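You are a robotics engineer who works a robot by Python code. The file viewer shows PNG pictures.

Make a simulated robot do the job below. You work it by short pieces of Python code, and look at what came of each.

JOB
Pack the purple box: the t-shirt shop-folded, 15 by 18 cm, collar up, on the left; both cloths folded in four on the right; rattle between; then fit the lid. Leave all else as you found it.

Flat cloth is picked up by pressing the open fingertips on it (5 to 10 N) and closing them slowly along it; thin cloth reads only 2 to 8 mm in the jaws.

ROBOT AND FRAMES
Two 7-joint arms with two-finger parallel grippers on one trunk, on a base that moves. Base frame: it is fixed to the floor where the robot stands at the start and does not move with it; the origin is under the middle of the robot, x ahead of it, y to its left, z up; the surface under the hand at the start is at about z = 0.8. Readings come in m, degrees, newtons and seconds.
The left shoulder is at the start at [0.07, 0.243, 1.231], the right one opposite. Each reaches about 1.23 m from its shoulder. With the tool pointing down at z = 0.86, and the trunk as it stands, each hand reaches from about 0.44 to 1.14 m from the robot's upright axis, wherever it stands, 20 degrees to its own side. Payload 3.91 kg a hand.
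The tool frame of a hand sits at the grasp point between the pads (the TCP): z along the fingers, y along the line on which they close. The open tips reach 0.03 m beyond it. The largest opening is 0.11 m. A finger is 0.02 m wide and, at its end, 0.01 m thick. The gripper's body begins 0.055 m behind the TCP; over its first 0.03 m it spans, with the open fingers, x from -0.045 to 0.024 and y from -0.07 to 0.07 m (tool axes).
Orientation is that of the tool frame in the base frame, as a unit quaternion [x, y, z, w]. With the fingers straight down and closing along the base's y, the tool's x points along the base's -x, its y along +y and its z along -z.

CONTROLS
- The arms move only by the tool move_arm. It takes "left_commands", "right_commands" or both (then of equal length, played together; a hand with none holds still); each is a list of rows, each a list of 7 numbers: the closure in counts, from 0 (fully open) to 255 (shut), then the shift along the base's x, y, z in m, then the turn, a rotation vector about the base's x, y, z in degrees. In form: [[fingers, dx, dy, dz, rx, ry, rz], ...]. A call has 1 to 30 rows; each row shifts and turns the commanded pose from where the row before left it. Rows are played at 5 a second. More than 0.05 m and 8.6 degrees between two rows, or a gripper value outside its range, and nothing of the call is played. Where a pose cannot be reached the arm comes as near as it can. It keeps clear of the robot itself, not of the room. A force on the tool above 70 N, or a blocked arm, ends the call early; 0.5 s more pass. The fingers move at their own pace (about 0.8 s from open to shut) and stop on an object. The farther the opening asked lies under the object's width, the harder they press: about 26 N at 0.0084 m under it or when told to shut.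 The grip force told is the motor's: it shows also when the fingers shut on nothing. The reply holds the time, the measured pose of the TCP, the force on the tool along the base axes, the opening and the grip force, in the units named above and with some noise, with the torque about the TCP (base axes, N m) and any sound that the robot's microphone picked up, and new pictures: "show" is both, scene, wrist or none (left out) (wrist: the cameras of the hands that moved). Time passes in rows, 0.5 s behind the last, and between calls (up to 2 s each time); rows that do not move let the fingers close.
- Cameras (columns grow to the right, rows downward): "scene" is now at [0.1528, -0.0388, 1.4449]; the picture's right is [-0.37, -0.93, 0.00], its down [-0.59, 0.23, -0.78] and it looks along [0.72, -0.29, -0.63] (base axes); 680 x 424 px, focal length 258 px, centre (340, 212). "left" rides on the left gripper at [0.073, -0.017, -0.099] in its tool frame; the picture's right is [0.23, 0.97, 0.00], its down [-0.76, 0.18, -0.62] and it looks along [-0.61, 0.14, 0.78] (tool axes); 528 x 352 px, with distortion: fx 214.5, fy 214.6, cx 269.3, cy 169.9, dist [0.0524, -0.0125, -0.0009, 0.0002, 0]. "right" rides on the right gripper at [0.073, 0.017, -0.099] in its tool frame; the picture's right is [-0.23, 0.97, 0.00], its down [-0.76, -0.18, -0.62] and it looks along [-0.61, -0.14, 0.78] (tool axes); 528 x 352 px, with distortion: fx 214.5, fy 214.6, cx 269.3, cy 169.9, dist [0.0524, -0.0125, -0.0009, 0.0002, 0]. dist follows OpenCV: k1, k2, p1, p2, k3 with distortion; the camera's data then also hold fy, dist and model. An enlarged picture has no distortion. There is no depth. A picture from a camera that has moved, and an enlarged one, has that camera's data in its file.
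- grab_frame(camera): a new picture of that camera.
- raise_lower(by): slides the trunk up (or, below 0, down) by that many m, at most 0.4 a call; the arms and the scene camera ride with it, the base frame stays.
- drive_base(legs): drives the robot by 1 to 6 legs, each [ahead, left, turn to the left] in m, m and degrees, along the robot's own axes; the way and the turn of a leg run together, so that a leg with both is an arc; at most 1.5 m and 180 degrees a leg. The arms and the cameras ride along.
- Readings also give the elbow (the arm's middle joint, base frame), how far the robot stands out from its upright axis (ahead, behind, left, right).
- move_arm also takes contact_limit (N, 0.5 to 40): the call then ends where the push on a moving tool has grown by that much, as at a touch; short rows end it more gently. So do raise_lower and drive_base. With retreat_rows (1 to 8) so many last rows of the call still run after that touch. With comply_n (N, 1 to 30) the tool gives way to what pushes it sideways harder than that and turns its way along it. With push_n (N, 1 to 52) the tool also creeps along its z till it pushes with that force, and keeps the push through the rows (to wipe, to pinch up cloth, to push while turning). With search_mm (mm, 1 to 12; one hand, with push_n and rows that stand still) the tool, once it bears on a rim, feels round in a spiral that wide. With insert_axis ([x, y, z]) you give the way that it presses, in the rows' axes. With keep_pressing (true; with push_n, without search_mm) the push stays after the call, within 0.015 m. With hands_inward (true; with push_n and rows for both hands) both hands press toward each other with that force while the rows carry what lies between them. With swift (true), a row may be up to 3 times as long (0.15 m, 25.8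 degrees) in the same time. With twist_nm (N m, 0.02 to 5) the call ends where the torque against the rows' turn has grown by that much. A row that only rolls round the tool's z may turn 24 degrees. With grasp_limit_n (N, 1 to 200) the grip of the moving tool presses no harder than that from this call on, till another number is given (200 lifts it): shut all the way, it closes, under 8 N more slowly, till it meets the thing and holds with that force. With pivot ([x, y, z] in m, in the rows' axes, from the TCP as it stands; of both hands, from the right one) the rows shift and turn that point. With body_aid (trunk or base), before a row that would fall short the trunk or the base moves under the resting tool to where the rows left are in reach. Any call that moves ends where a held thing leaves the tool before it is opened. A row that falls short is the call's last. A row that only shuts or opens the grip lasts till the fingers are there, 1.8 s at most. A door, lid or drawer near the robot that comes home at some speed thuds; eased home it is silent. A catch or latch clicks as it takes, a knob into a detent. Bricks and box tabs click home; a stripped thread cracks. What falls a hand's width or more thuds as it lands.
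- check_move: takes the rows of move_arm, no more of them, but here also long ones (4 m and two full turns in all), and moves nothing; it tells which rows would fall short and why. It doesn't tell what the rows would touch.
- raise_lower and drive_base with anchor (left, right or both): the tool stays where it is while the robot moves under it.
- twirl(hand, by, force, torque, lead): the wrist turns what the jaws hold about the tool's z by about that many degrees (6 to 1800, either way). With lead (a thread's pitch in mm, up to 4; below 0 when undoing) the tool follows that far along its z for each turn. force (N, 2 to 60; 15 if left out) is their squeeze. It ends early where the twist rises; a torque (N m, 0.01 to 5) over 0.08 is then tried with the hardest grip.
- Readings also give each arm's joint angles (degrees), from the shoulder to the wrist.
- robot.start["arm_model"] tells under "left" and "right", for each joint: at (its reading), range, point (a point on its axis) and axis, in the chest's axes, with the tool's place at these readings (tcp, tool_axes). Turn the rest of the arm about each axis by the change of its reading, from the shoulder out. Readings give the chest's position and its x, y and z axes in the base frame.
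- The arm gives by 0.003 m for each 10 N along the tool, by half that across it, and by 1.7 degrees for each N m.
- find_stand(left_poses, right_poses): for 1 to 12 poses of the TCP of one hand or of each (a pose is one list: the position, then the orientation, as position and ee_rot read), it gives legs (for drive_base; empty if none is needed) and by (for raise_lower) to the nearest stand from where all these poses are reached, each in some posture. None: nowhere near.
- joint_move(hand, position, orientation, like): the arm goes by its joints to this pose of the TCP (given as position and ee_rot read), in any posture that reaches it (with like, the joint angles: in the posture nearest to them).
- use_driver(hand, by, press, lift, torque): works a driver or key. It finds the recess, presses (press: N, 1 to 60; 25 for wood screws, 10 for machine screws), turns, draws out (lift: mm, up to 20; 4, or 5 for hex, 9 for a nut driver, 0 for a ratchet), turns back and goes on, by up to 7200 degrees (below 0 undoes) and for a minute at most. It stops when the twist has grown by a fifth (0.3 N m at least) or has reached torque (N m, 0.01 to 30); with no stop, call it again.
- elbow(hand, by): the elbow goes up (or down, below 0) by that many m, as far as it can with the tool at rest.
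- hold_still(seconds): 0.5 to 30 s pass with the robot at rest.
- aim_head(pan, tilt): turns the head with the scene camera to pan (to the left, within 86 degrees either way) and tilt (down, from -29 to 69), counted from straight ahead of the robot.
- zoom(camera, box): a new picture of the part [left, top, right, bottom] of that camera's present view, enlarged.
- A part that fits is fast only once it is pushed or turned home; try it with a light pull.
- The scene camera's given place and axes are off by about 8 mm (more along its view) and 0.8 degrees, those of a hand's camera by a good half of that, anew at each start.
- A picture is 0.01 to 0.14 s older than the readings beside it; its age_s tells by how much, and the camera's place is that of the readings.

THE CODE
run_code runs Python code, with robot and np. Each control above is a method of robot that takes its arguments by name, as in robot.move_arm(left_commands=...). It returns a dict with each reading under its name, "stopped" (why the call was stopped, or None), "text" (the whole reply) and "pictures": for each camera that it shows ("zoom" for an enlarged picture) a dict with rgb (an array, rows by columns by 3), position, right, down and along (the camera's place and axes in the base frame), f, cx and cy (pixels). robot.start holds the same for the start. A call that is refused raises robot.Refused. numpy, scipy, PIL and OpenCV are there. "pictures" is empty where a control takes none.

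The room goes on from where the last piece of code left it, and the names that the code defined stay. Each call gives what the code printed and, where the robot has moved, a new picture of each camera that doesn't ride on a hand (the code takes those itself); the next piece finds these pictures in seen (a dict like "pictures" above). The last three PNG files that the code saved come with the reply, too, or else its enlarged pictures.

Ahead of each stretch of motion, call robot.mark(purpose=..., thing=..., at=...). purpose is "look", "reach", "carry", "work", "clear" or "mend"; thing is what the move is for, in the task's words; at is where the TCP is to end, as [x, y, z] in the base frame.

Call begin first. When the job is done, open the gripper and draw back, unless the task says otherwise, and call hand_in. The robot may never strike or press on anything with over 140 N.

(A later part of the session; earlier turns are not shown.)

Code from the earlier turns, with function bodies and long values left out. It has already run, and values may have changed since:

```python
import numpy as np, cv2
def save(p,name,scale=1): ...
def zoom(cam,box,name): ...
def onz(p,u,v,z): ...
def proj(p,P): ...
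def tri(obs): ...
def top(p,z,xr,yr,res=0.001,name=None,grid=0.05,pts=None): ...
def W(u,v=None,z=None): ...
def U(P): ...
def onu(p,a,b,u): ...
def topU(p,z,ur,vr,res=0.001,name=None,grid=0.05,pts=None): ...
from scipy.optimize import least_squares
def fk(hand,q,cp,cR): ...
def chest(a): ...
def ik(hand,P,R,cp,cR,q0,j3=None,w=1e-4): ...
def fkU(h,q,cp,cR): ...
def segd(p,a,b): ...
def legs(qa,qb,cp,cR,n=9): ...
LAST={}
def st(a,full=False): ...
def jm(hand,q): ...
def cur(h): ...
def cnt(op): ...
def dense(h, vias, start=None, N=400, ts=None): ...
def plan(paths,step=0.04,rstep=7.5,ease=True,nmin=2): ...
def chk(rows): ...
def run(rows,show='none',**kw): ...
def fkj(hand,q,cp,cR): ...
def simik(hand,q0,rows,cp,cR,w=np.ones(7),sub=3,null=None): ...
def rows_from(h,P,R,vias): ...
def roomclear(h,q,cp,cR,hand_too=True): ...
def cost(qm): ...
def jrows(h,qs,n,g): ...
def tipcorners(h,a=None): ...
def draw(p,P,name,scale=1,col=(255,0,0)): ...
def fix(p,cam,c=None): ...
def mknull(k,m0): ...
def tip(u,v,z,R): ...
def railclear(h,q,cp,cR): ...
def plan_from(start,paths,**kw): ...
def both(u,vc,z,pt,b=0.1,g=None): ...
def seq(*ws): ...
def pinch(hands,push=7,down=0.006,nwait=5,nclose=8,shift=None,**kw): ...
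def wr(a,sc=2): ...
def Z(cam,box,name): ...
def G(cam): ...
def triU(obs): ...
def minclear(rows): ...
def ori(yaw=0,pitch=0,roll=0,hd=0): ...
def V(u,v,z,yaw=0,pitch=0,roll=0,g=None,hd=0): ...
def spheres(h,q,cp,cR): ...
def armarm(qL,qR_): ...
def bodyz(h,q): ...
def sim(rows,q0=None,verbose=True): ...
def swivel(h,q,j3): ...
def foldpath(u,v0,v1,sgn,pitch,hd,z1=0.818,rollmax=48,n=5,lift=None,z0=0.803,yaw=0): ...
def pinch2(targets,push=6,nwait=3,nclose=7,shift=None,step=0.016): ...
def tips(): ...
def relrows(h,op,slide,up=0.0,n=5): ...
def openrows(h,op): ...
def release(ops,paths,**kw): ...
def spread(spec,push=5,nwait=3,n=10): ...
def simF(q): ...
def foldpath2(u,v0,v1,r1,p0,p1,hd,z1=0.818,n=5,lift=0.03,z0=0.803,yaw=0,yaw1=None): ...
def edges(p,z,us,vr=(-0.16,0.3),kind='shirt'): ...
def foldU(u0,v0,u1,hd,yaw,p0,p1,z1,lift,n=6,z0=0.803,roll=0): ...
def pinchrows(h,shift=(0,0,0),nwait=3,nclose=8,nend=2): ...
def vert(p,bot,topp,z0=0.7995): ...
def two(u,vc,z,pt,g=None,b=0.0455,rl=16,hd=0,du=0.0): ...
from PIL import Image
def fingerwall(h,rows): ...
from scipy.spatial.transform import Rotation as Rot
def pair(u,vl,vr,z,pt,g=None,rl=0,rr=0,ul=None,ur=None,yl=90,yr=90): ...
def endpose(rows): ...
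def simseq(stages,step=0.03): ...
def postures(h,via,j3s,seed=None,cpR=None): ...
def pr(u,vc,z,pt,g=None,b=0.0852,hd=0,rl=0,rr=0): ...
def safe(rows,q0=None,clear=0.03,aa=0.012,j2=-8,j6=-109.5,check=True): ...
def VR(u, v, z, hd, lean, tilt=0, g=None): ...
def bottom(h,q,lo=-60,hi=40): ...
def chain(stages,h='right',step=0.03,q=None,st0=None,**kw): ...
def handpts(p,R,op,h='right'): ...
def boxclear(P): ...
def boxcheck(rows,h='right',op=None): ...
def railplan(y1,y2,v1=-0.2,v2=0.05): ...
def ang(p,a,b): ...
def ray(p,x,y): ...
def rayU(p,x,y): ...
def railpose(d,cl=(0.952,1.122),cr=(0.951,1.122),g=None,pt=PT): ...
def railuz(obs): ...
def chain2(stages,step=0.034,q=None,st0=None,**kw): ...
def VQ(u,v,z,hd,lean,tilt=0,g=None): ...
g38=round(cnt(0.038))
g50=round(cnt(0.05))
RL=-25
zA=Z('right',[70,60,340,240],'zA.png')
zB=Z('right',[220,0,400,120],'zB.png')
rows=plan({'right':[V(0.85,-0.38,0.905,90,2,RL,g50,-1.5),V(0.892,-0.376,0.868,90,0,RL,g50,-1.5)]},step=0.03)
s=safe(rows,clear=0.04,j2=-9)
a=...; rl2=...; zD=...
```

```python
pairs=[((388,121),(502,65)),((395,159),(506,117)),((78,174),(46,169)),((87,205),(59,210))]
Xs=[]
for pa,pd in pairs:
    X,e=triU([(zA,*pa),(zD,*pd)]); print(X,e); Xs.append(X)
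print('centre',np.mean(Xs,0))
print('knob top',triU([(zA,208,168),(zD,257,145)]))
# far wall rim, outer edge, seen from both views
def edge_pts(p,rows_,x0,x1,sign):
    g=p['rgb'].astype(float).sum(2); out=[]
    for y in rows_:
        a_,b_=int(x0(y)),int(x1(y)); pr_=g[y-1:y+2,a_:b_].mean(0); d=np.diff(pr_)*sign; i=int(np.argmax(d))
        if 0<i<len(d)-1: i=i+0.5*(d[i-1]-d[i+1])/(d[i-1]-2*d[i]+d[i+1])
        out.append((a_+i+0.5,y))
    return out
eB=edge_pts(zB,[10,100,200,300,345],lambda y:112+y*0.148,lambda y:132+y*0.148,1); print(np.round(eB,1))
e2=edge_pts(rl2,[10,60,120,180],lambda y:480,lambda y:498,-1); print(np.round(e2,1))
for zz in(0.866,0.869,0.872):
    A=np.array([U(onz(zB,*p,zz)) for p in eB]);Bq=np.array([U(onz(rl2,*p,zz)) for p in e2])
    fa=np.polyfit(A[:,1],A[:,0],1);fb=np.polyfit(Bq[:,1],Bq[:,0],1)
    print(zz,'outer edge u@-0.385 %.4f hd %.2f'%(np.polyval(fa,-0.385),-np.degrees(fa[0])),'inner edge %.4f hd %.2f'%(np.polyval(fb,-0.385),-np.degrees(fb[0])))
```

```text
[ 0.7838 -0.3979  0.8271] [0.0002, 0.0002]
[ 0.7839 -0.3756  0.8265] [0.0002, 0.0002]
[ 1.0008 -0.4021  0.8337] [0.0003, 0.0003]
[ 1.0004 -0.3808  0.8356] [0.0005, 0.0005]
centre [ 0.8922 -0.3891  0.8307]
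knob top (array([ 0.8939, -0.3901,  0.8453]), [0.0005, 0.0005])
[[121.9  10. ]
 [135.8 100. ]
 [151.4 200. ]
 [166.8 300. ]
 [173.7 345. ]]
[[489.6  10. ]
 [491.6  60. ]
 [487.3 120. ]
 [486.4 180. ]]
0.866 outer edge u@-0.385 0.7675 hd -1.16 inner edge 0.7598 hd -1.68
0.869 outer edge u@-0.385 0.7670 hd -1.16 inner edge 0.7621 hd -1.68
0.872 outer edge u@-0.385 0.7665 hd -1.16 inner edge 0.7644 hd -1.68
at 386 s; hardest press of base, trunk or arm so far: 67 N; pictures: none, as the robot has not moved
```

```python
rows=plan({'right':[V(0.8925,-0.388,0.845,90,0,RL,g50,-1.0),V(0.8925,-0.392,0.8328,90,0,RL,g50,-1.0)]},step=0.009)
s=safe(rows,clear=0.04,j2=-9)
if s['ok']:
    a=run(rows,contact_limit=4); tips()
    zE0=Z('right',[120,40,420,240],'z0.png')
    if not a['stopped']:
        a=run({'right':[[175,0,0,0,0,0,0],[215,0,0,0,0,0,0],[255,0,0,0,0,0,0]]},show='wrist',grasp_limit_n=24); tips(); wr(a)
        rg2=G('right'); Pg,Rg=cur('right')
        zE=Z('right',[120,40,420,240],'z.png')
```

```text
right arm 0.118 @5 [ 0.38 -0.3   1.04] rail 0.383 body over table/box 0.072 umax 0.959 vmax -0.290 end q [ 28   9  -6  68 -15 -95 -90] j2min 8 j6min -98
  arm-arm 0.441 @0 of 6
6 rows: every row is in reach
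  OK
t 388.6 stopped None
  left U [0.6375 0.2849 1.029 ] F [ 0.1 -0.2  0.2] open 0.0304 grip 0.0 elb [0.086 0.424 0.976] q [ -7  18  -7 130   8 -84 107]
  right U [ 0.8933 -0.3796  0.8599] F [-0.3 -0.2 -0.2] open 0.0497 grip 0.0 elb [ 0.387 -0.306  1.035] q [ 28   9  -6  68 -14 -95 -90]
   ["right joints allow a turn about the tool's z of: [180.0, -110.0]", 'hardest press of base, trunk or arm so far: 67 N', 'stops so far: 3, the hardest at 87 N']
left tip [0.6552 0.2847 1.0048]
right tip [ 0.893  -0.3921  0.8326]
t 389.6 stopped None
  left U [0.6374 0.285  1.029 ] F [ 0.2 -0.4  0.2] open 0.0304 grip 0.0 elb [0.086 0.424 0.976] q [ -7  18  -7 130   8 -84 107]
  right U [ 0.8934 -0.3796  0.8603] F [-0.6 -0.5  1.6] open 0.0255 grip 25.8 elb [ 0.388 -0.306  1.036] q [ 28   9  -6  67 -14 -95 -90]
   ["right joints allow a turn about the tool's z of: [180.0, -110.0]", 'hardest press of base, trunk or arm so far: 67 N', 'stops so far: 3, the hardest at 87 N']
left tip [0.6551 0.2848 1.0048]
right tip [ 0.8931 -0.3922  0.8331]
at 390 s; hardest press of base, trunk or arm so far: 67 N; pictures: scene, z0.png, r.png, z.png
```

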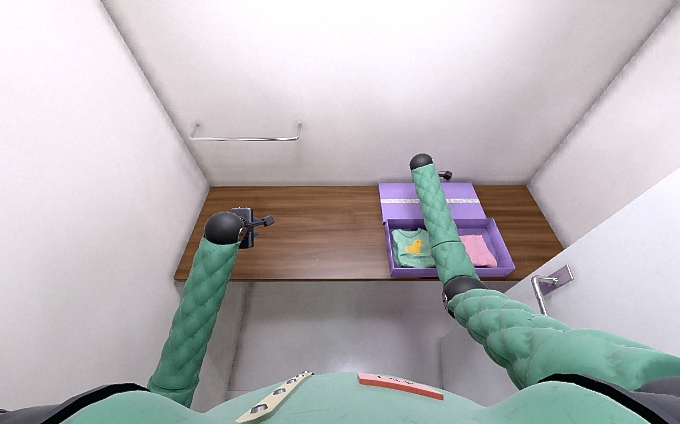

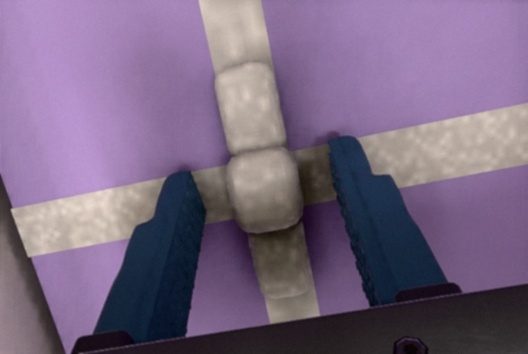

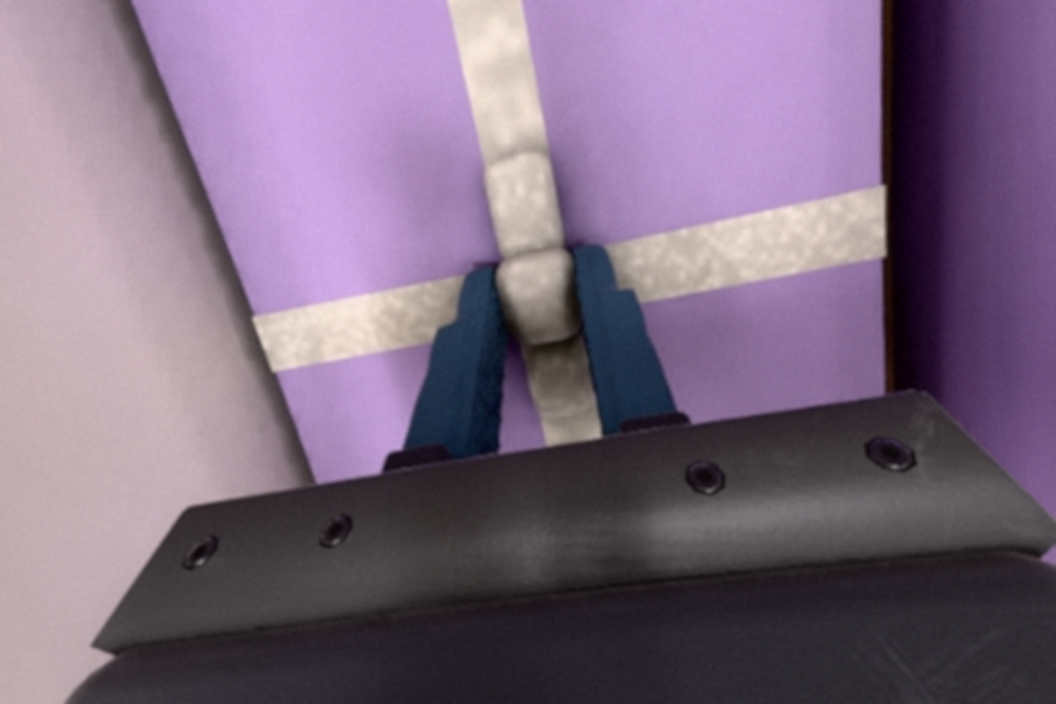

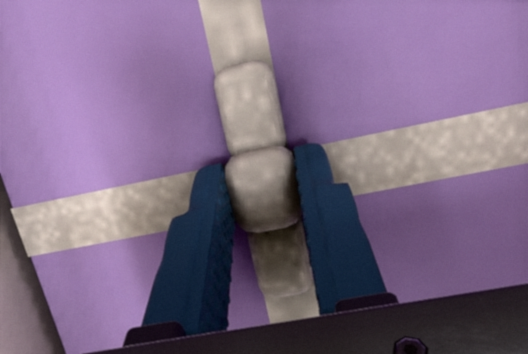

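```python
sL0=Z('scene',[372,212,442,284],'sL0.png'); sR0=Z('scene',[460,212,530,284],'sR0.png'); sT0=Z('scene',[372,175,492,232],'sT0.png')
f0=np.array(robot.hold_still(seconds=0.5)['right_wrist_force']) if False else np.array(LAST['right_wrist_force'])
rows=plan({'right':[V(0.8925,-0.392,0.86,90,0,RL,255,-1.0),V(0.890,-0.392,0.9125,90,0,RL,255,-1.0)]},step=0.012)
s=safe(rows,clear=0.04,j2=-9)
if s['ok']:
    robot.mark(purpose="carry",thing="lid",at=W(0.66,-0.374,0.905).tolist())
    a=run(rows,show='wrist'); tips()
    zF=Z('right',[120,40,420,240],'z.png'); rg3=G('right')
    sT1=Z('scene',[365,160,505,235],'sT1.png')
    Image.fromarray(np.concatenate([rg2['rgb'],rg3['rgb']],0)).save('r.png')
```

```text
right arm 0.120 @8 [ 0.39 -0.31  1.04] rail 0.394 body over table/box 0.078 umax 0.960 vmax -0.305 end q [  28   10   -6   76  -14 -103  -92] j2min 8 j6min -103
  arm-arm 0.453 @3 of 9
9 rows: every row is in reach
  OK
t 391.8 stopped None
  left U [0.6374 0.2849 1.0291] F [ 0.3 -0.4  0.1] open 0.0304 grip 0.0 elb [0.086 0.424 0.975] q [ -7  18  -7 130   8 -84 107]
  right U [ 0.8905 -0.3792  0.9393] F [-0.3 -0.3 -1.3] open 0.0255 grip 25.6 elb [ 0.391 -0.313  1.038] q [  28   10   -5   76  -15 -103  -93]
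   ["right joints allow a turn about the tool's z of: [160.0, -110.0]", 'hardest press of base, trunk or arm so far: 67 N', 'stops so far: 3, the hardest at 87 N']
left tip [0.655  0.2847 1.0048]
right tip [ 0.8902 -0.3919  0.9121]
at 392 s; hardest press of base, trunk or arm so far: 67 N; pictures: scene, z.png, sT1.png, r.png
```

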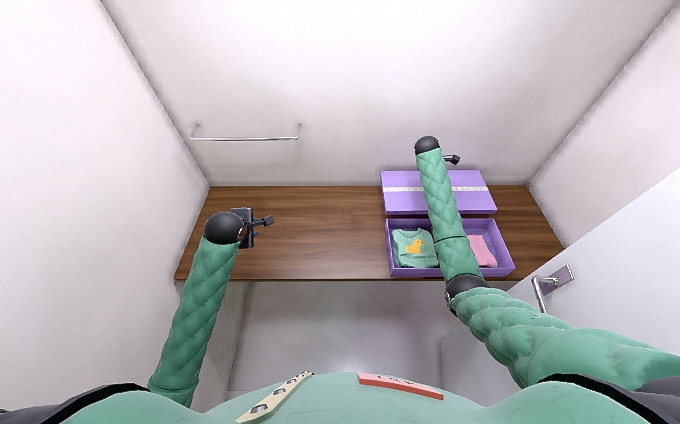

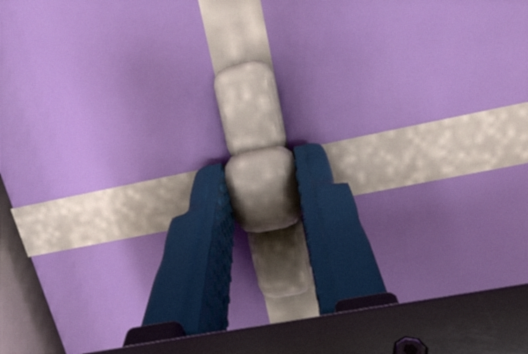

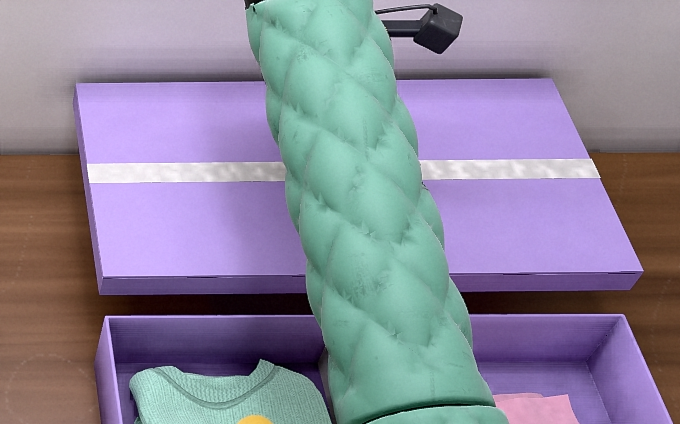

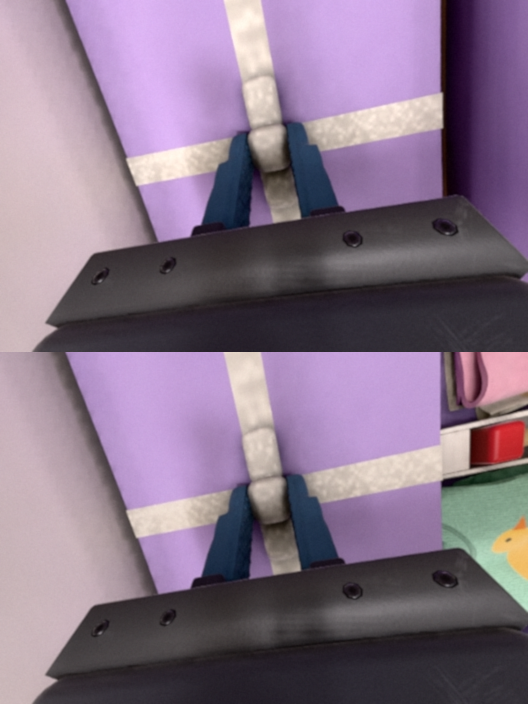

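```python
def LP(u,v,z,hd=-1.2): return V(u,v,z,90,0,RL,255,hd)
rows=plan({'right':[LP(0.78,-0.390,0.9125,-1.1),LP(0.6594,-0.3872,0.9105)]},step=0.024)
s=safe(rows,clear=0.04,j2=-9,j6=-109.9)
q=LAST['right_joint angles'];qb,dz=bottom('right',q); print(np.round(qb),dz)
for j3 in(0,5,10,15):
    qq=swivel('right',q,j3); print(j3,(fkU('right',qq,*chest(LAST))[2][3]-fkU('right',q,*chest(LAST))[2][3]).round(4)); sim(rows,{'right':qq})
```

```text
right arm 0.111 @2 [ 0.34 -0.32  1.01] rail 0.394 body over table/box 0.111 umax 0.944 vmax -0.299 end q [   4    9    0  109  -17 -112  -96] j2min 9 j6min -111
  arm-arm 0.438 @11 of 12
  LIMIT right 9.0 -112.0 109.0
  NOT OK
[  28.    2.    5.   76.  -26. -101. -100.] -0.005964037702771208
0 [ 0.001   0.0333 -0.0047]
right arm 0.129 @6 [ 0.26 -0.27  0.98] rail 0.394 body over table/box 0.111 umax 0.944 vmax -0.299 end q [   4    4    4  109  -23 -109 -102] j2min 3 j6min -109
  arm-arm 0.434 @0 of 12
5 [ 0.0034  0.0645 -0.0059]
right arm 0.129 @6 [ 0.27 -0.23  0.98] rail 0.394 body over table/box 0.111 umax 0.944 vmax -0.299 end q [   5   -1    8  109  -28 -107 -107] j2min -1 j6min -107
  arm-arm 0.413 @0 of 12
10 [ 0.0073  0.0955 -0.0041]
right arm 0.130 @6 [ 0.27 -0.2   0.98] rail 0.394 body over table/box 0.111 umax 0.944 vmax -0.299 end q [   5   -6   12  109  -32 -105 -111] j2min -5 j6min -104
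  arm-arm 0.391 @0 of 12
15 [0.0125 0.1257 0.0007]
right arm 0.132 @6 [ 0.28 -0.16  0.98] rail 0.394 body over table/box 0.111 umax 0.944 vmax -0.299 end q [   6  -10   15  109  -36 -102 -115] j2min -9 j6min -102
  arm-arm 0.366 @0 of 12
at 392 s; hardest press of base, trunk or arm so far: 67 N; pictures: none, as the robot has not moved
```

```python
rows=plan({'right':[LP(0.775,-0.3895,0.9125,-1.1)]},step=0.024)
s=safe(rows,clear=0.04,j2=-9,j6=-109)
if s['ok']:
    a=run(rows)
    if not a['stopped']:
        a=robot.elbow(hand='right',by=-0.02); st(a); tips()
        rows=plan({'right':[LP(0.6594,-0.3872,0.9105)]},step=0.024)
        s=safe(rows,clear=0.04,j2=-9,j6=-109.9)
        Image.fromarray(G('right')['rgb']).save('r.png')
```

```text
right arm 0.111 @2 [ 0.34 -0.32  1.01] rail 0.395 body over table/box 0.113 umax 0.943 vmax -0.302 end q [  16   10   -3   94  -15 -109  -94] j2min 9 j6min -108
  arm-arm 0.452 @5 of 6
6 rows: every row is in reach
  OK
t 393.5 stopped None
  left U [0.6376 0.2848 1.0291] F [ 0.3 -0.4  0.1] open 0.0304 grip 0.1 elb [0.087 0.425 0.976] q [ -7  18  -7 130   8 -84 107]
  right U [ 0.7749 -0.3773  0.9396] F [ 0.1 -0.1 -1.5] open 0.0255 grip 26.6 elb [ 0.286 -0.324  0.991] q [  16   11   -4   94  -14 -109  -93]
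   ["right joints allow a turn about the tool's z of: [90.0, -120.0]", 'hardest press of base, trunk or arm so far: 67 N', 'stops so far: 3, the hardest at 87 N']
t 394.2 stopped None
  left U [0.6376 0.2857 1.0286] F [ 0.3 -0.   0.1] open 0.0304 grip 0.0 elb [0.087 0.425 0.975] q [ -7  18  -7 130   8 -84 107]
  right U [ 0.7751 -0.3761  0.9399] F [-0.4 -0.  -1.3] open 0.0255 grip 25.4 elb [ 0.287 -0.283  0.984] q [  16    6    1   94  -20 -107  -99]
   ['hardest press of base, trunk or arm so far: 67 N', 'stops so far: 3, the hardest at 87 N']
left tip [0.6552 0.2855 1.0043]
right tip [ 0.7749 -0.3888  0.9127]
right arm 0.132 @0 [ 0.27 -0.28  0.98] rail 0.420 body over table/box 0.110 umax 0.828 vmax -0.299 end q [   4    4    4  108  -22 -110 -101] j2min 4 j6min -109
  arm-arm 0.438 @1 of 6
6 rows: every row is in reach
  OK
at 394 s; hardest press of base, trunk or arm so far: 67 N; pictures: scene, r.png
```

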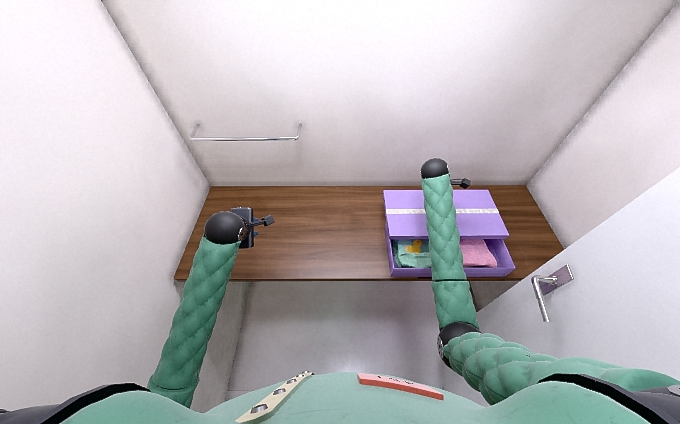

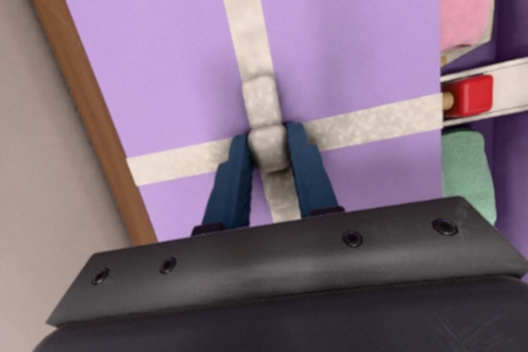

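```python
zG=Z('right',[400,40,528,140],'z.png')
zl_=0.827+tips.__call__().__class__.__name__.count('x')*0+ (0.9127-0.8331)
t1=topU(zG,zl_,(0.60,0.72),(-0.43,-0.34),0.00015,'t.png',grid=0.01)
t2=topU(zG,0.843,(0.53,0.65),(-0.43,-0.34),0.00015,'t2.png',grid=0.01)
print(U(zG['position']))
```

```text
left tip [0.6552 0.2855 1.0043]
right tip [ 0.7749 -0.3888  0.9127]
[ 0.758  -0.4033  1.0605]
at 394 s; hardest press of base, trunk or arm so far: 67 N; pictures: z.png, t.png, t2.png
```

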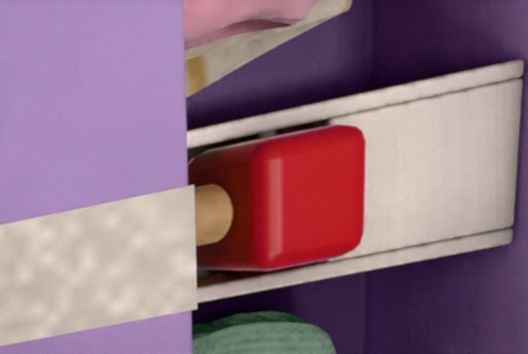

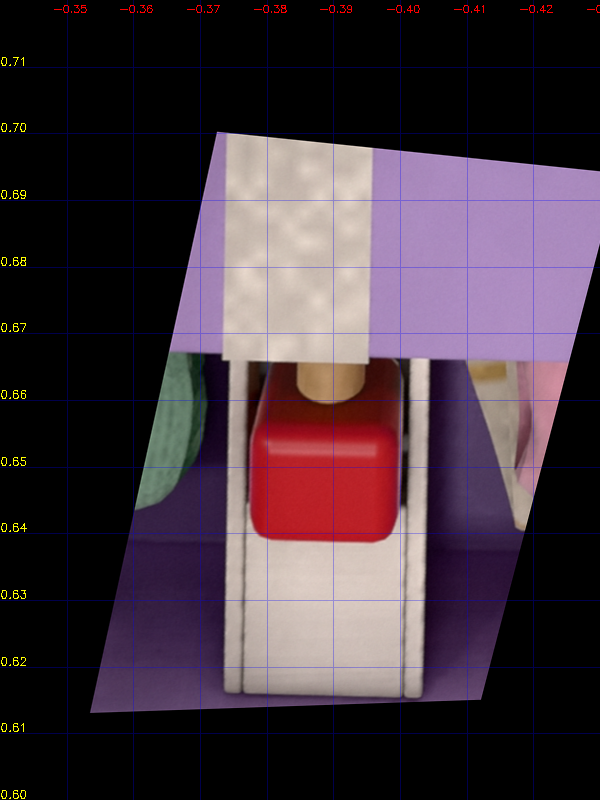

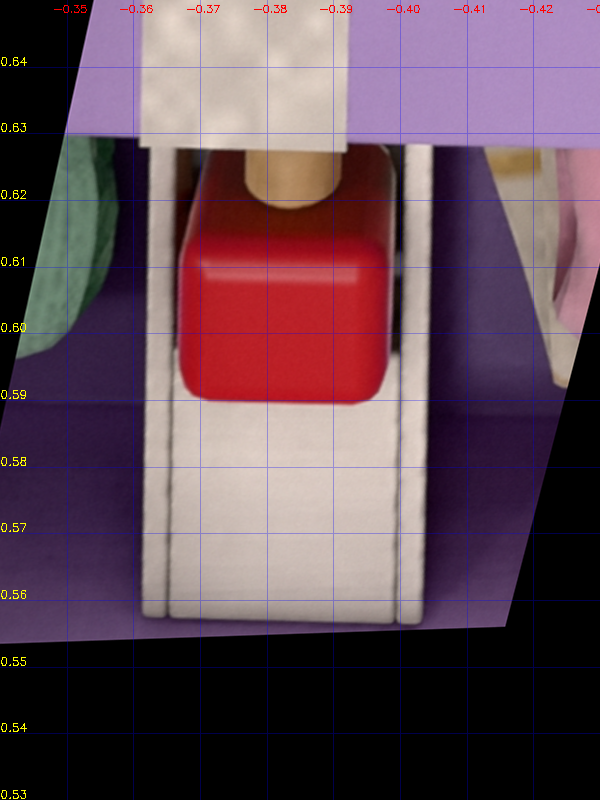

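```python
rows=plan({'right':[LP(0.70,-0.388,0.9105,-1.15),LP(0.658,-0.387,0.9075)]},step=0.02)
s=safe(rows,clear=0.04,j2=-9,j6=-109.7)
if s['ok']:
    a=run(rows,contact_limit=4); tips()
    sL1=Z('scene',[372,205,442,284],'sL1.png'); sR1=Z('scene',[460,205,530,284],'sR1.png')
    Image.fromarray(np.concatenate([sL0['rgb'],sR0['rgb']],0)).save('s0.png')
```

```text
right arm 0.132 @0 [ 0.28 -0.28  0.98] rail 0.420 body over table/box 0.107 umax 0.830 vmax -0.299 end q [   4    4    4  108  -22 -109 -101] j2min 4 j6min -109
  arm-arm 0.437 @6 of 7
7 rows: every row is in reach
  OK
t 399.3 stopped None
  left U [0.6374 0.2851 1.0291] F [ 0.1 -0.2  0.3] open 0.0304 grip 0.0 elb [0.088 0.425 0.975] q [ -7  18  -7 130   8 -84 107]
  right U [ 0.6579 -0.3746  0.9346] F [-0.1 -0.2 -1.4] open 0.0255 grip 25.8 elb [ 0.177 -0.287  0.957] q [   4    6    2  108  -20 -110  -99]
   ["right joints allow a turn about the tool's z of: [50.0, -130.0]", 'hardest press of base, trunk or arm so far: 67 N', 'stops so far: 3, the hardest at 87 N']
left tip [0.655  0.2849 1.0049]
right tip [ 0.6577 -0.3873  0.9074]
at 399 s; hardest press of base, trunk or arm so far: 67 N; pictures: scene, sL1.png, sR1.png, s0.png
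```

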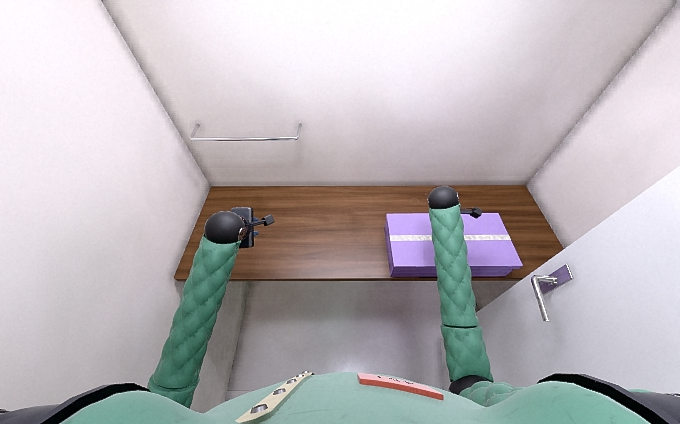

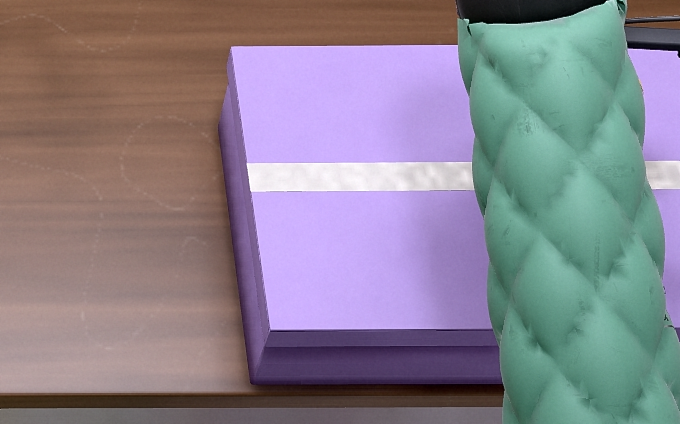

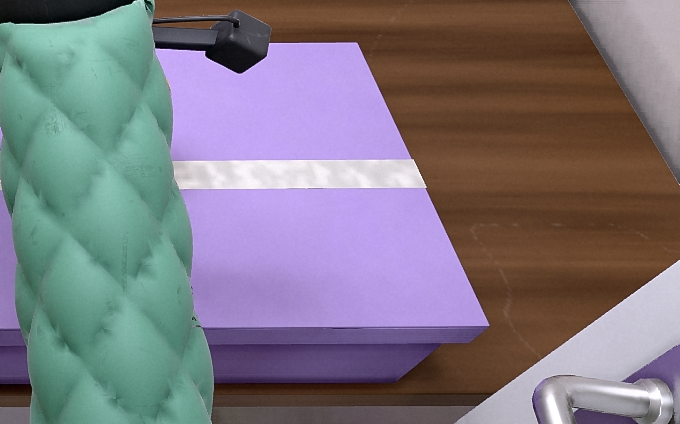

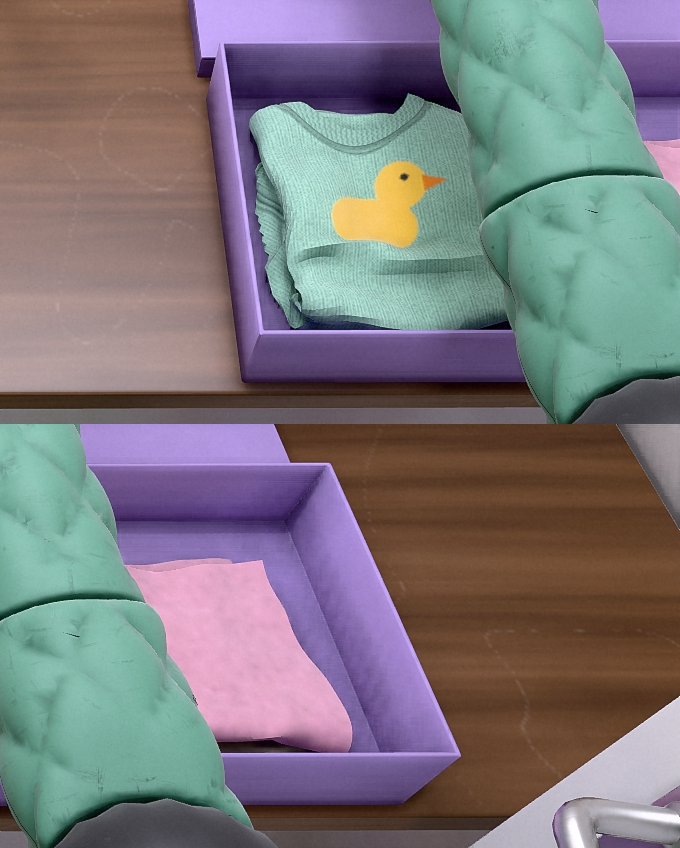

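```python
from PIL import ImageDraw
def crops(items,name,rad=14,k=10):
    W_=2*rad*k; im=Image.new('RGB',(W_*4,W_*((len(items)+3)//4)))
    for i,(p,x,y) in enumerate(items):
        c=Image.fromarray(p['rgb']).crop((x-rad,y-rad,x+rad,y+rad)).resize((W_,W_),Image.BICUBIC)
        d=ImageDraw.Draw(c); m=(rad+0.5)*k; d.line([(m-4,m),(m+4,m)],fill='red'); d.line([(m,m-4),(m,m+4)],fill='red')
        im.paste(c,((i%4)*W_,(i//4)*W_))
    im.save(name)
items=[(sL0,259,334),(sL0,219,44),(sR0,461,331),(sR0,329,39),(sL0,243,381),(sL0,207,95),(sR0,402,378),(sL1,265,346),(sL1,271,330),(sL1,231,46),(sR1,489,326),(sR1,358,42),(sR1,469,342),(sL1,226,66)]
crops(items,'c.png')
```

```text
at 399 s; hardest press of base, trunk or arm so far: 67 N; pictures: c.png
```

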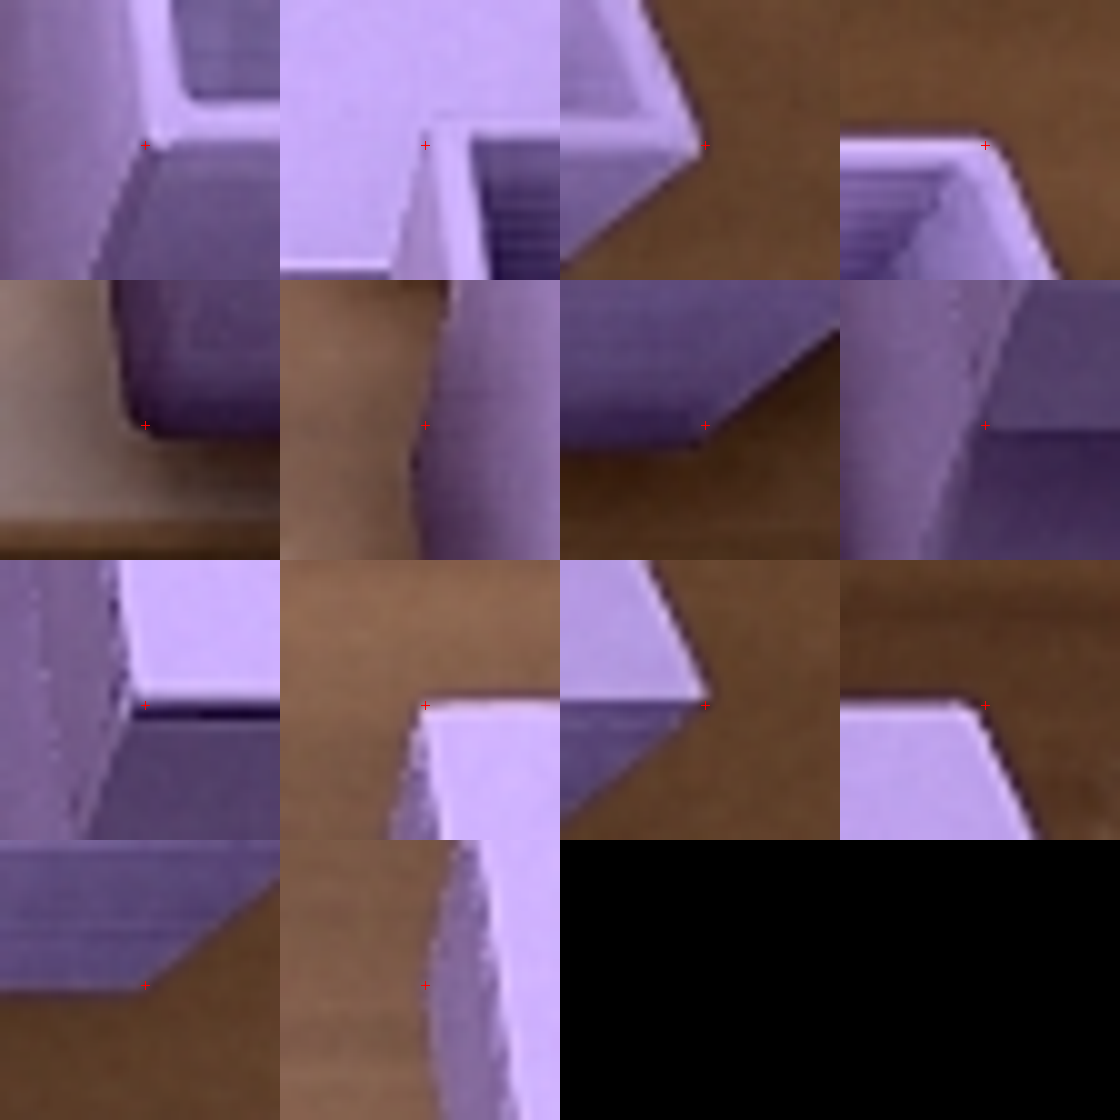

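```python
def fitbox(obs,zb):
    def f(x):
        cu,cv,hd,a_,b_,h_=x;c,s_=np.cos(np.radians(hd)),np.sin(np.radians(hd));e=[]
        for p,px,py,su,sv,top_ in obs:
            P=W(cu+su*a_*c-sv*b_*s_,cv+su*a_*s_+sv*b_*c,zb+h_*top_); e+=list(np.array(proj(p,P)).ravel()-[px,py])
        return e
    s=least_squares(f,[0.66,-0.385,0,0.106,0.21,0.05]);return s.x.round(4),np.round(s.fun,1)
ob=[(sL0,259.5,333.7,-1,1,1),(sL0,219.8,41.5,1,1,1),(sR0,460.8,331.3,-1,-1,1),(sR0,329.8,38.2,1,-1,1),(sL0,241.5,382.3,-1,1,0),(sL0,205.7,99,1,1,0),(sR0,399,380.2,-1,-1,0)]
ol=[(sL1,269.6,329.6,-1,1,1),(sL1,230.6,45.7,1,1,1),(sR1,489.7,325.5,-1,-1,1),(sR1,357,41.7,1,-1,1),(sL1,264.5,346.5,-1,1,0),(sR1,468.7,342.5,-1,-1,0),(sL1,226,65,1,1,0)]
print('box',*fitbox(ob,0.7995)); print('lid',*fitbox(ol,0.7995+0.0743))
print(U(sL0['position']),U(sL1['position']),U(sL0['along']),U(sL1['along']))
# the box bottom as seen now, to see whether the camera's pose drifted between the pictures
for nm,p,zz in[('FL',(-1,1),0.7995),('FR',(-1,-1),0.7995)]:
    x=fitbox(ob,0.7995)[0];c,s_=np.cos(np.radians(x[2])),np.sin(np.radians(x[2]))
    P=W(x[0]+p[0]*x[3]*c-p[1]*x[4]*s_,x[1]+p[0]*x[3]*s_+p[1]*x[4]*c,zz); print(nm,proj(sL1 if nm=='FL' else sR1,P))
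crops([(sL1,251,384),(sR1,396,381),(sL1,218,123)],'c.png')
```

```text
box [ 0.6686 -0.3856 -0.4828  0.1053  0.21    0.0699] [ 1.4 -1.  -0.6 -1.   0.4 -0.2 -1.4  1.7  0.2  0.  -1.3  0.2  0.8  0.4]
lid [ 0.6676 -0.3875 -0.3654  0.1107  0.2156  0.0246] [ 1.9 -1.2 -1.1 -0.8  1.3  0.2 -2.   1.8  0.3 -0.7  0.4  0.5 -1.5  0.3]
[0.1809 0.0184 1.6851] [0.178  0.0184 1.6847] [ 0.6115 -0.0125 -0.7911] [ 0.6129 -0.0125 -0.7901]
FL [250.1777 384.3471]
FR [393.6339 382.8742]
at 399 s; hardest press of base, trunk or arm so far: 67 N; pictures: c.png
```

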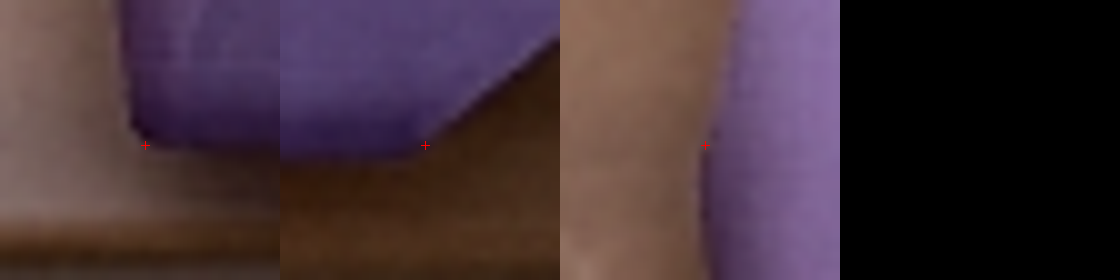

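```python
TU,TV,TH=0.6586,-0.3858,-1.28
rows=plan({'right':[LP(TU,TV,0.905,TH),LP(TU,TV,0.880,TH)]},step=0.003,ease=False)
s=safe(rows,clear=0.04,j2=-9,j6=-110)
if s['ok']:
    robot.mark(purpose="work",thing="lid",at=W(TU,TV+0.0127,0.908).tolist())
    a=run(rows,show='wrist',contact_limit=4); tips(); print(a['right_ft_torque']); print([l for l in a['text'].split('\n') if 'sound' in l or 'hear' in l or 'micro' in l])
    sL2=Z('scene',[372,205,442,284],'sL2.png'); sR2=Z('scene',[460,205,530,284],'sR2.png')
    zH=Z('right',[120,40,420,240],'z.png')
```

```text
right arm 0.134 @10 [ 0.17 -0.25  0.96] rail 0.464 body over table/box 0.078 umax 0.725 vmax -0.298 end q [   3    3    5  106  -23 -106 -101] j2min 2 j6min -109
  arm-arm 0.436 @1 of 11
11 rows: every row is in reach
  OK
t 402.3 stopped stopped in row 11 (right hand): the force on the tool changed by as much as was asked; the commanded pose now lies on the row's line, as far along as the tool got
  left U [0.6374 0.2852 1.0289] F [ 0.2 -0.   0.2] open 0.0304 grip 0.1 elb [0.088 0.425 0.975] q [ -7  18  -7 130   8 -84 107]
  right U [ 0.6592 -0.3732  0.9083] F [-0.1  0.1  0.2] open 0.0255 grip 25.7 elb [ 0.172 -0.279  0.956] q [   3    6    2  106  -20 -107  -98]
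   ["right joints allow a turn about the tool's z of: [50.0, -130.0]", 'hardest press of base, trunk or arm so far: 67 N', 'stops so far: 3, the hardest at 87 N', "stopped in row 11 (right hand): the force on the tool changed by as much as was asked; the commanded pose now lies on the row's line, as far along as the tool got"]
left tip [0.655  0.285  1.0046]
right tip [ 0.659  -0.3859  0.8811]
[0.02, 0.07, -0.06]
[]
at 402 s; hardest press of base, trunk or arm so far: 67 N; pictures: scene, sL2.png, sR2.png, z.png
```

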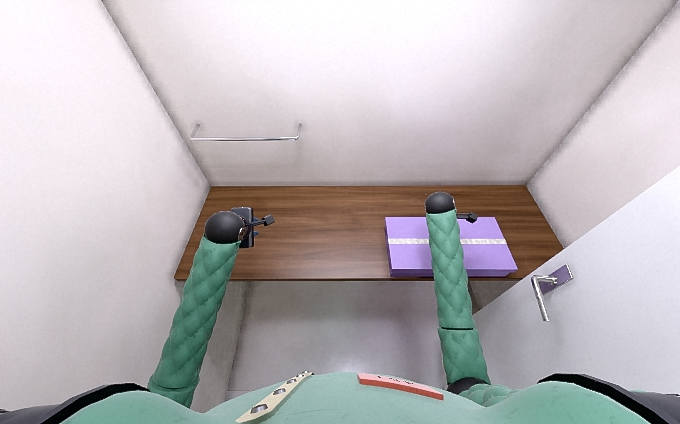

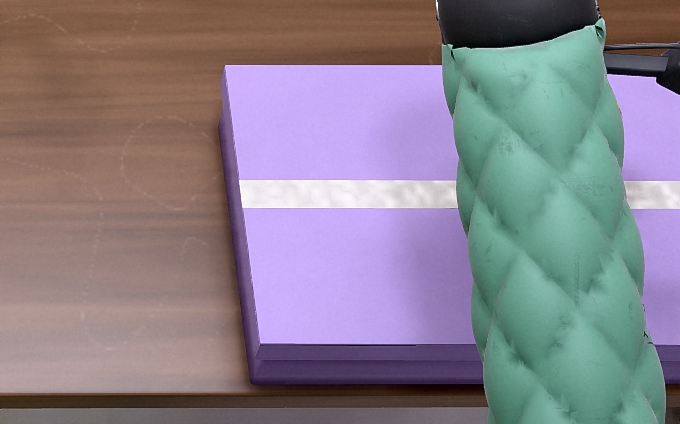

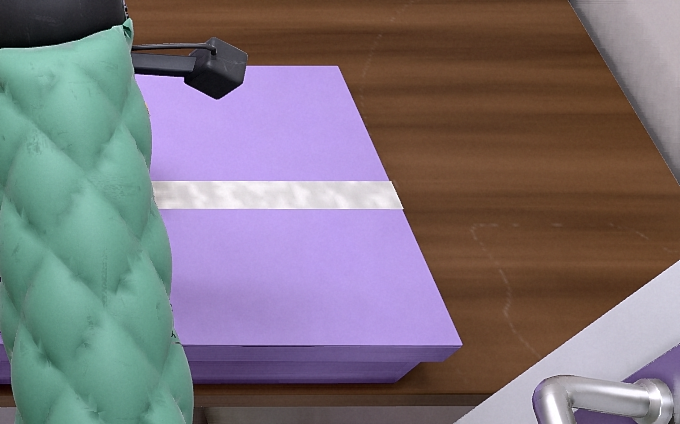

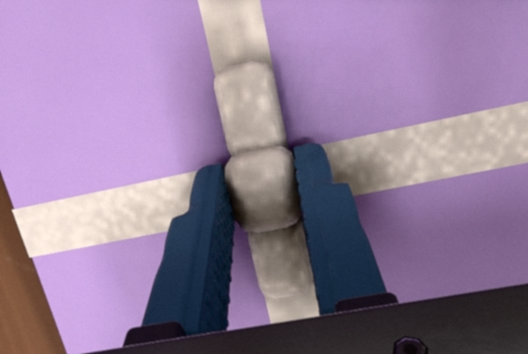

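```python
print(tips(),LAST['right_wrist_force'])
sL2=Z('scene',[372,205,442,284],'sL2.png'); sR2=Z('scene',[460,205,530,284],'sR2.png')
crops([(sL2,260,344),(sL2,225,65),(sR2,462,346),(sR2,338,66),(sL2,255,360),(sR2,443,362),(sL2,220,84),(sL2,251,384)],'c.png')
```

```text
left tip [0.655  0.285  1.0046]
right tip [ 0.659  -0.3859  0.8811]
None [-0.1, 0.1, 0.2]
at 402 s; hardest press of base, trunk or arm so far: 67 N; pictures: sL2.png, sR2.png, c.png
```

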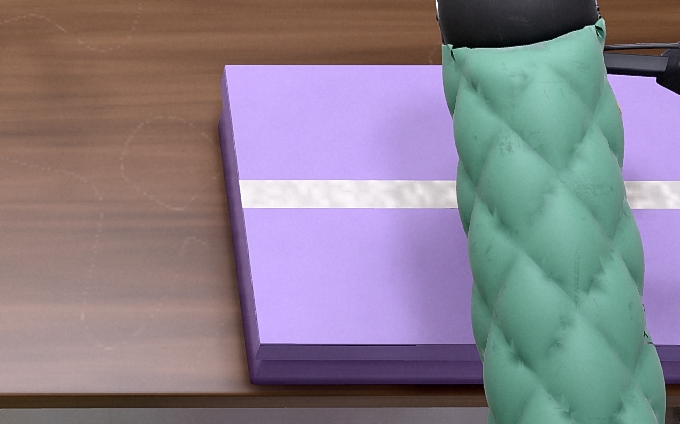

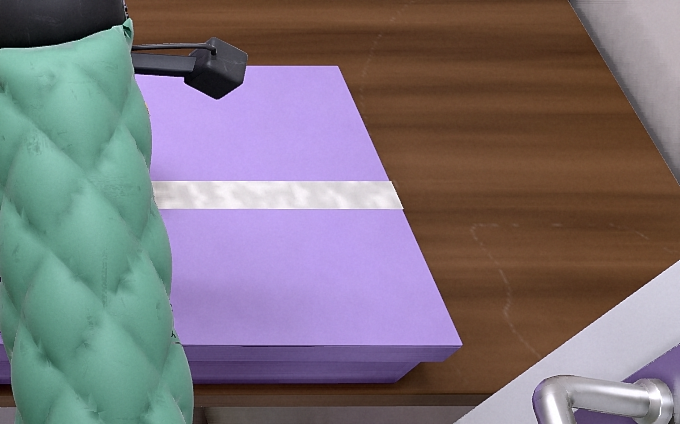

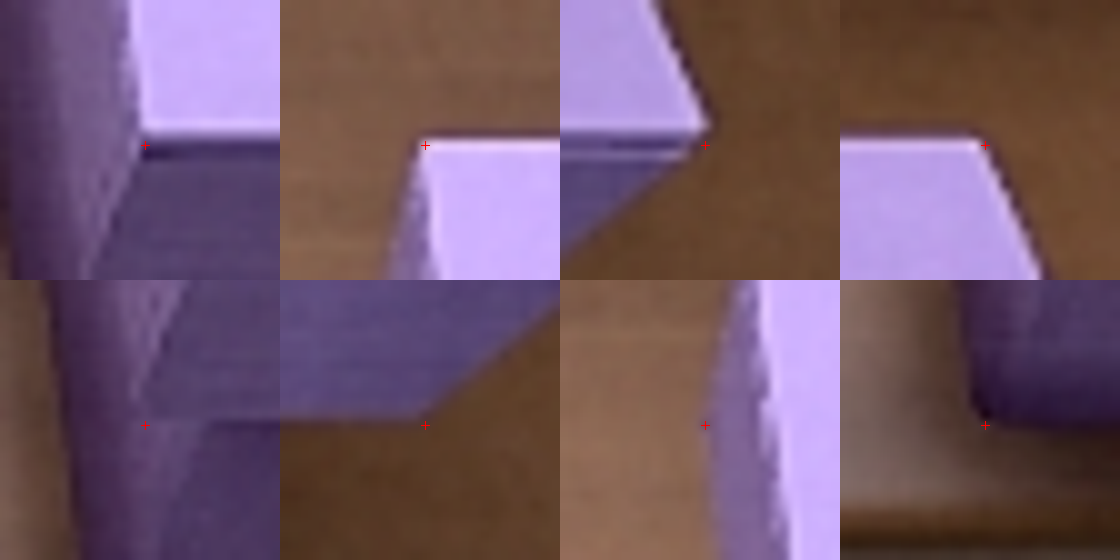

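```python
def fitpose(obs,a_,b_,h_):
    def f(x):
        R=Rot.from_euler('zyx',[x[3],x[4],x[5]],degrees=True).as_matrix();e=[]
        for p,px,py,su,sv,top_ in obs:
            P=np.array(x[:3])+R@np.array([su*a_,sv*b_,h_*(top_-1)]); e+=list(np.array(proj(p,W(*P))).ravel()-[px,py])
        return e
    s=least_squares(f,[0.667,-0.386,0.88,0,0,0]);return s.x.round(4),np.round(s.fun,1)
ol2=[(sL2,259.6,342.8,-1,1,1),(sL2,224.5,64.3,1,1,1),(sR2,462.6,344.6,-1,-1,1),(sR2,337.4,65.2,1,-1,1),(sL2,253,359.3,-1,1,0),(sR2,442.5,361.3,-1,-1,0),(sL2,220,83,1,1,0)]
print('box ',*fitpose(ob,0.1053,0.21,0.0699))
print('hover',*fitpose(ol,0.1107,0.2156,0.0246))
print('now ',*fitpose(ol2,0.1107,0.2156,0.0246))
for nm,o,zz in[('hover',ol,0.8984),('now',ol2,0.8721)]:
    print(nm,[U(onz(p,x,y,zz)).round(4)[:2].tolist() for p,x,y,_,_,t_ in o if t_])
print('rim',[U(onz(p,x,y,0.8694)).round(4)[:2].tolist() for p,x,y,_,_,t_ in ob if t_])
R=cur('right')[1]; print('hand vs grip orientation (deg, U axes)',U(np.degrees(Rot.from_matrix(R@Rg.T).as_rotvec())))
zH=Z('right',[120,40,420,240],'z.png')
Image.fromarray(np.concatenate([zF['rgb'],zH['rgb']],0)).save('z.png')
```

```text
box  [ 0.6697 -0.3862  0.8671 -0.6419 -0.5197 -0.5172] [ 0.2  0.3 -0.3 -0.3 -0.5  0.1  0.1  0.5  0.  -0.1 -0.1 -0.1  0.6 -0.4]
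hover [ 0.6694 -0.3887  0.8954 -0.5835 -0.7262 -0.6872] [ 0.6 -0.  -0.2 -0.2  0.2  0.1  0.3 -0.1 -0.5 -0.2 -0.4 -0.1 -0.2  0.5]
now  [ 0.671  -0.3875  0.8686 -1.0216 -0.4123 -0.4636] [-0.1 -0.  -0.4 -0.2  0.1  0.2  0.6  0.1  0.6 -0.3 -0.4 -0.2 -0.4  0.5]
hover [[0.5576, -0.17], [0.7789, -0.1734], [0.5557, -0.6016], [0.7786, -0.6059]]
now [[0.5613, -0.1685], [0.7821, -0.1731], [0.5555, -0.5991], [0.7773, -0.6038]]
rim [[0.5646, -0.1738], [0.7748, -0.1768], [0.5615, -0.5944], [0.7735, -0.5979]]
hand vs grip orientation (deg, U axes) [-0.3319 -0.3235 -0.5377]
at 402 s; hardest press of base, trunk or arm so far: 67 N; pictures: z.png
```

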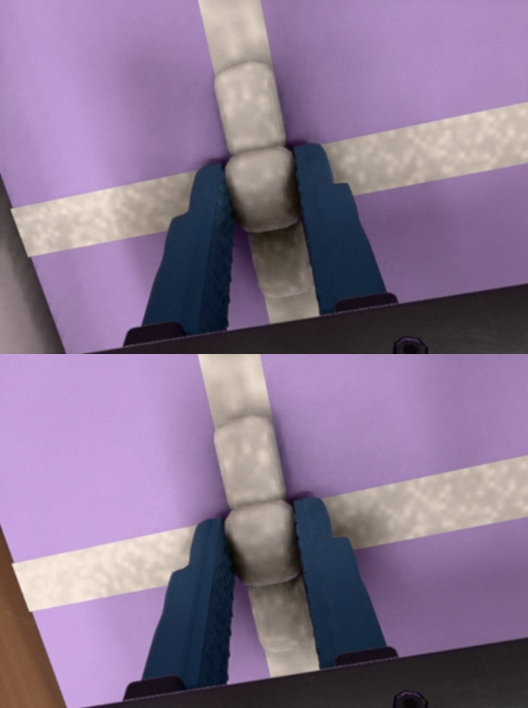

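```python
d=W(-0.0008,0.0008,0)
rows={'right':[[255,*d,0,0,0.35]]+[[255,0,0,-0.0015,0,0,0]]*9}
z_before=U(cur('right')[0])[2]
a=run(rows,show='wrist',contact_limit=28); tips()
print(a['text'])
zH2=Z('right',[120,40,420,240],'z.png')
```

```text
t 405.0 stopped stopped in row 10 (right hand): the force on the tool changed by as much as was asked; the commanded pose now lies on the row's line, as far along as the tool got
  left U [0.6379 0.2853 1.0288] F [-0.  -0.3  0.1] open 0.0304 grip 0.0 elb [0.088 0.425 0.975] q [ -7  18  -7 130   8 -84 107]
  right U [ 0.6591 -0.3723  0.9076] F [1.2 0.6 2. ] open 0.0255 grip 26.3 elb [ 0.171 -0.281  0.956] q [   3    6    2  106  -20 -107  -98]
   ["right joints allow a turn about the tool's z of: [50.0, -130.0]", 'hardest press of base, trunk or arm so far: 67 N', 'stops so far: 3, the hardest at 87 N', "stopped in row 10 (right hand): the force on the tool changed by as much as was asked; the commanded pose now lies on the row's line, as far along as the tool got"]
left tip [0.6555 0.2851 1.0045]
right tip [ 0.6589 -0.3852  0.8805]
t: 405.0
left_position: [0.6904, 0.1081, 1.0288]
left_ee_rot: [-0.577, 0.756, -0.247, 0.185]
left_wrist_force: [-0.1, -0.3, 0.1]
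left_ft_torque: [0.04, 0.03, 0.01]
left_opening: 0.0304
left_finger_force: 0.0
left_joint angles: [-6.7, 18.0, -6.7, 129.6, 8.5, -84.3, 106.9]
left_elbow: [0.196, 0.387, 0.975]
right_position: [0.5384, -0.5321, 0.9076]
right_ee_rot: [-0.585, 0.781, -0.132, -0.175]
right_wrist_force: [1.3, 0.3, 2.0]
right_ft_torque: [-0.19, 0.13, -0.02]
right_opening: 0.0255
right_finger_force: 26.3
right_joint angles: [3.0, 5.9, 1.9, 105.9, -20.4, -106.9, -97.9]
right_elbow: [0.091, -0.316, 0.956]
right joints allow a turn about the tool's z of: [50.0, -130.0]
trunk travel left (down, up): [-0.936, 0.004]
robot x, y, heading: [0.0445, 0.0082, -15.4]
stands out: [0.68, 0.27, 0.48, 0.43]
chest position: [0.0497, 0.0071, 1.4902]
chest axes: [[0.9627, -0.2704, -0.0053], [0.2704, 0.9627, -0.0005], [0.0052, -0.0009, 1.0]]
head pan, tilt: [0.0, 52.0]
hardest press of base, trunk or arm so far: 67 N
stops so far: 3, the hardest at 87 N
stopped in row 10 (right hand): the force on the tool changed by as much as was asked; the commanded pose now lies on the row's line, as far along as the tool got
at 405 s; hardest press of base, trunk or arm so far: 67 N; pictures: scene, z.png
```

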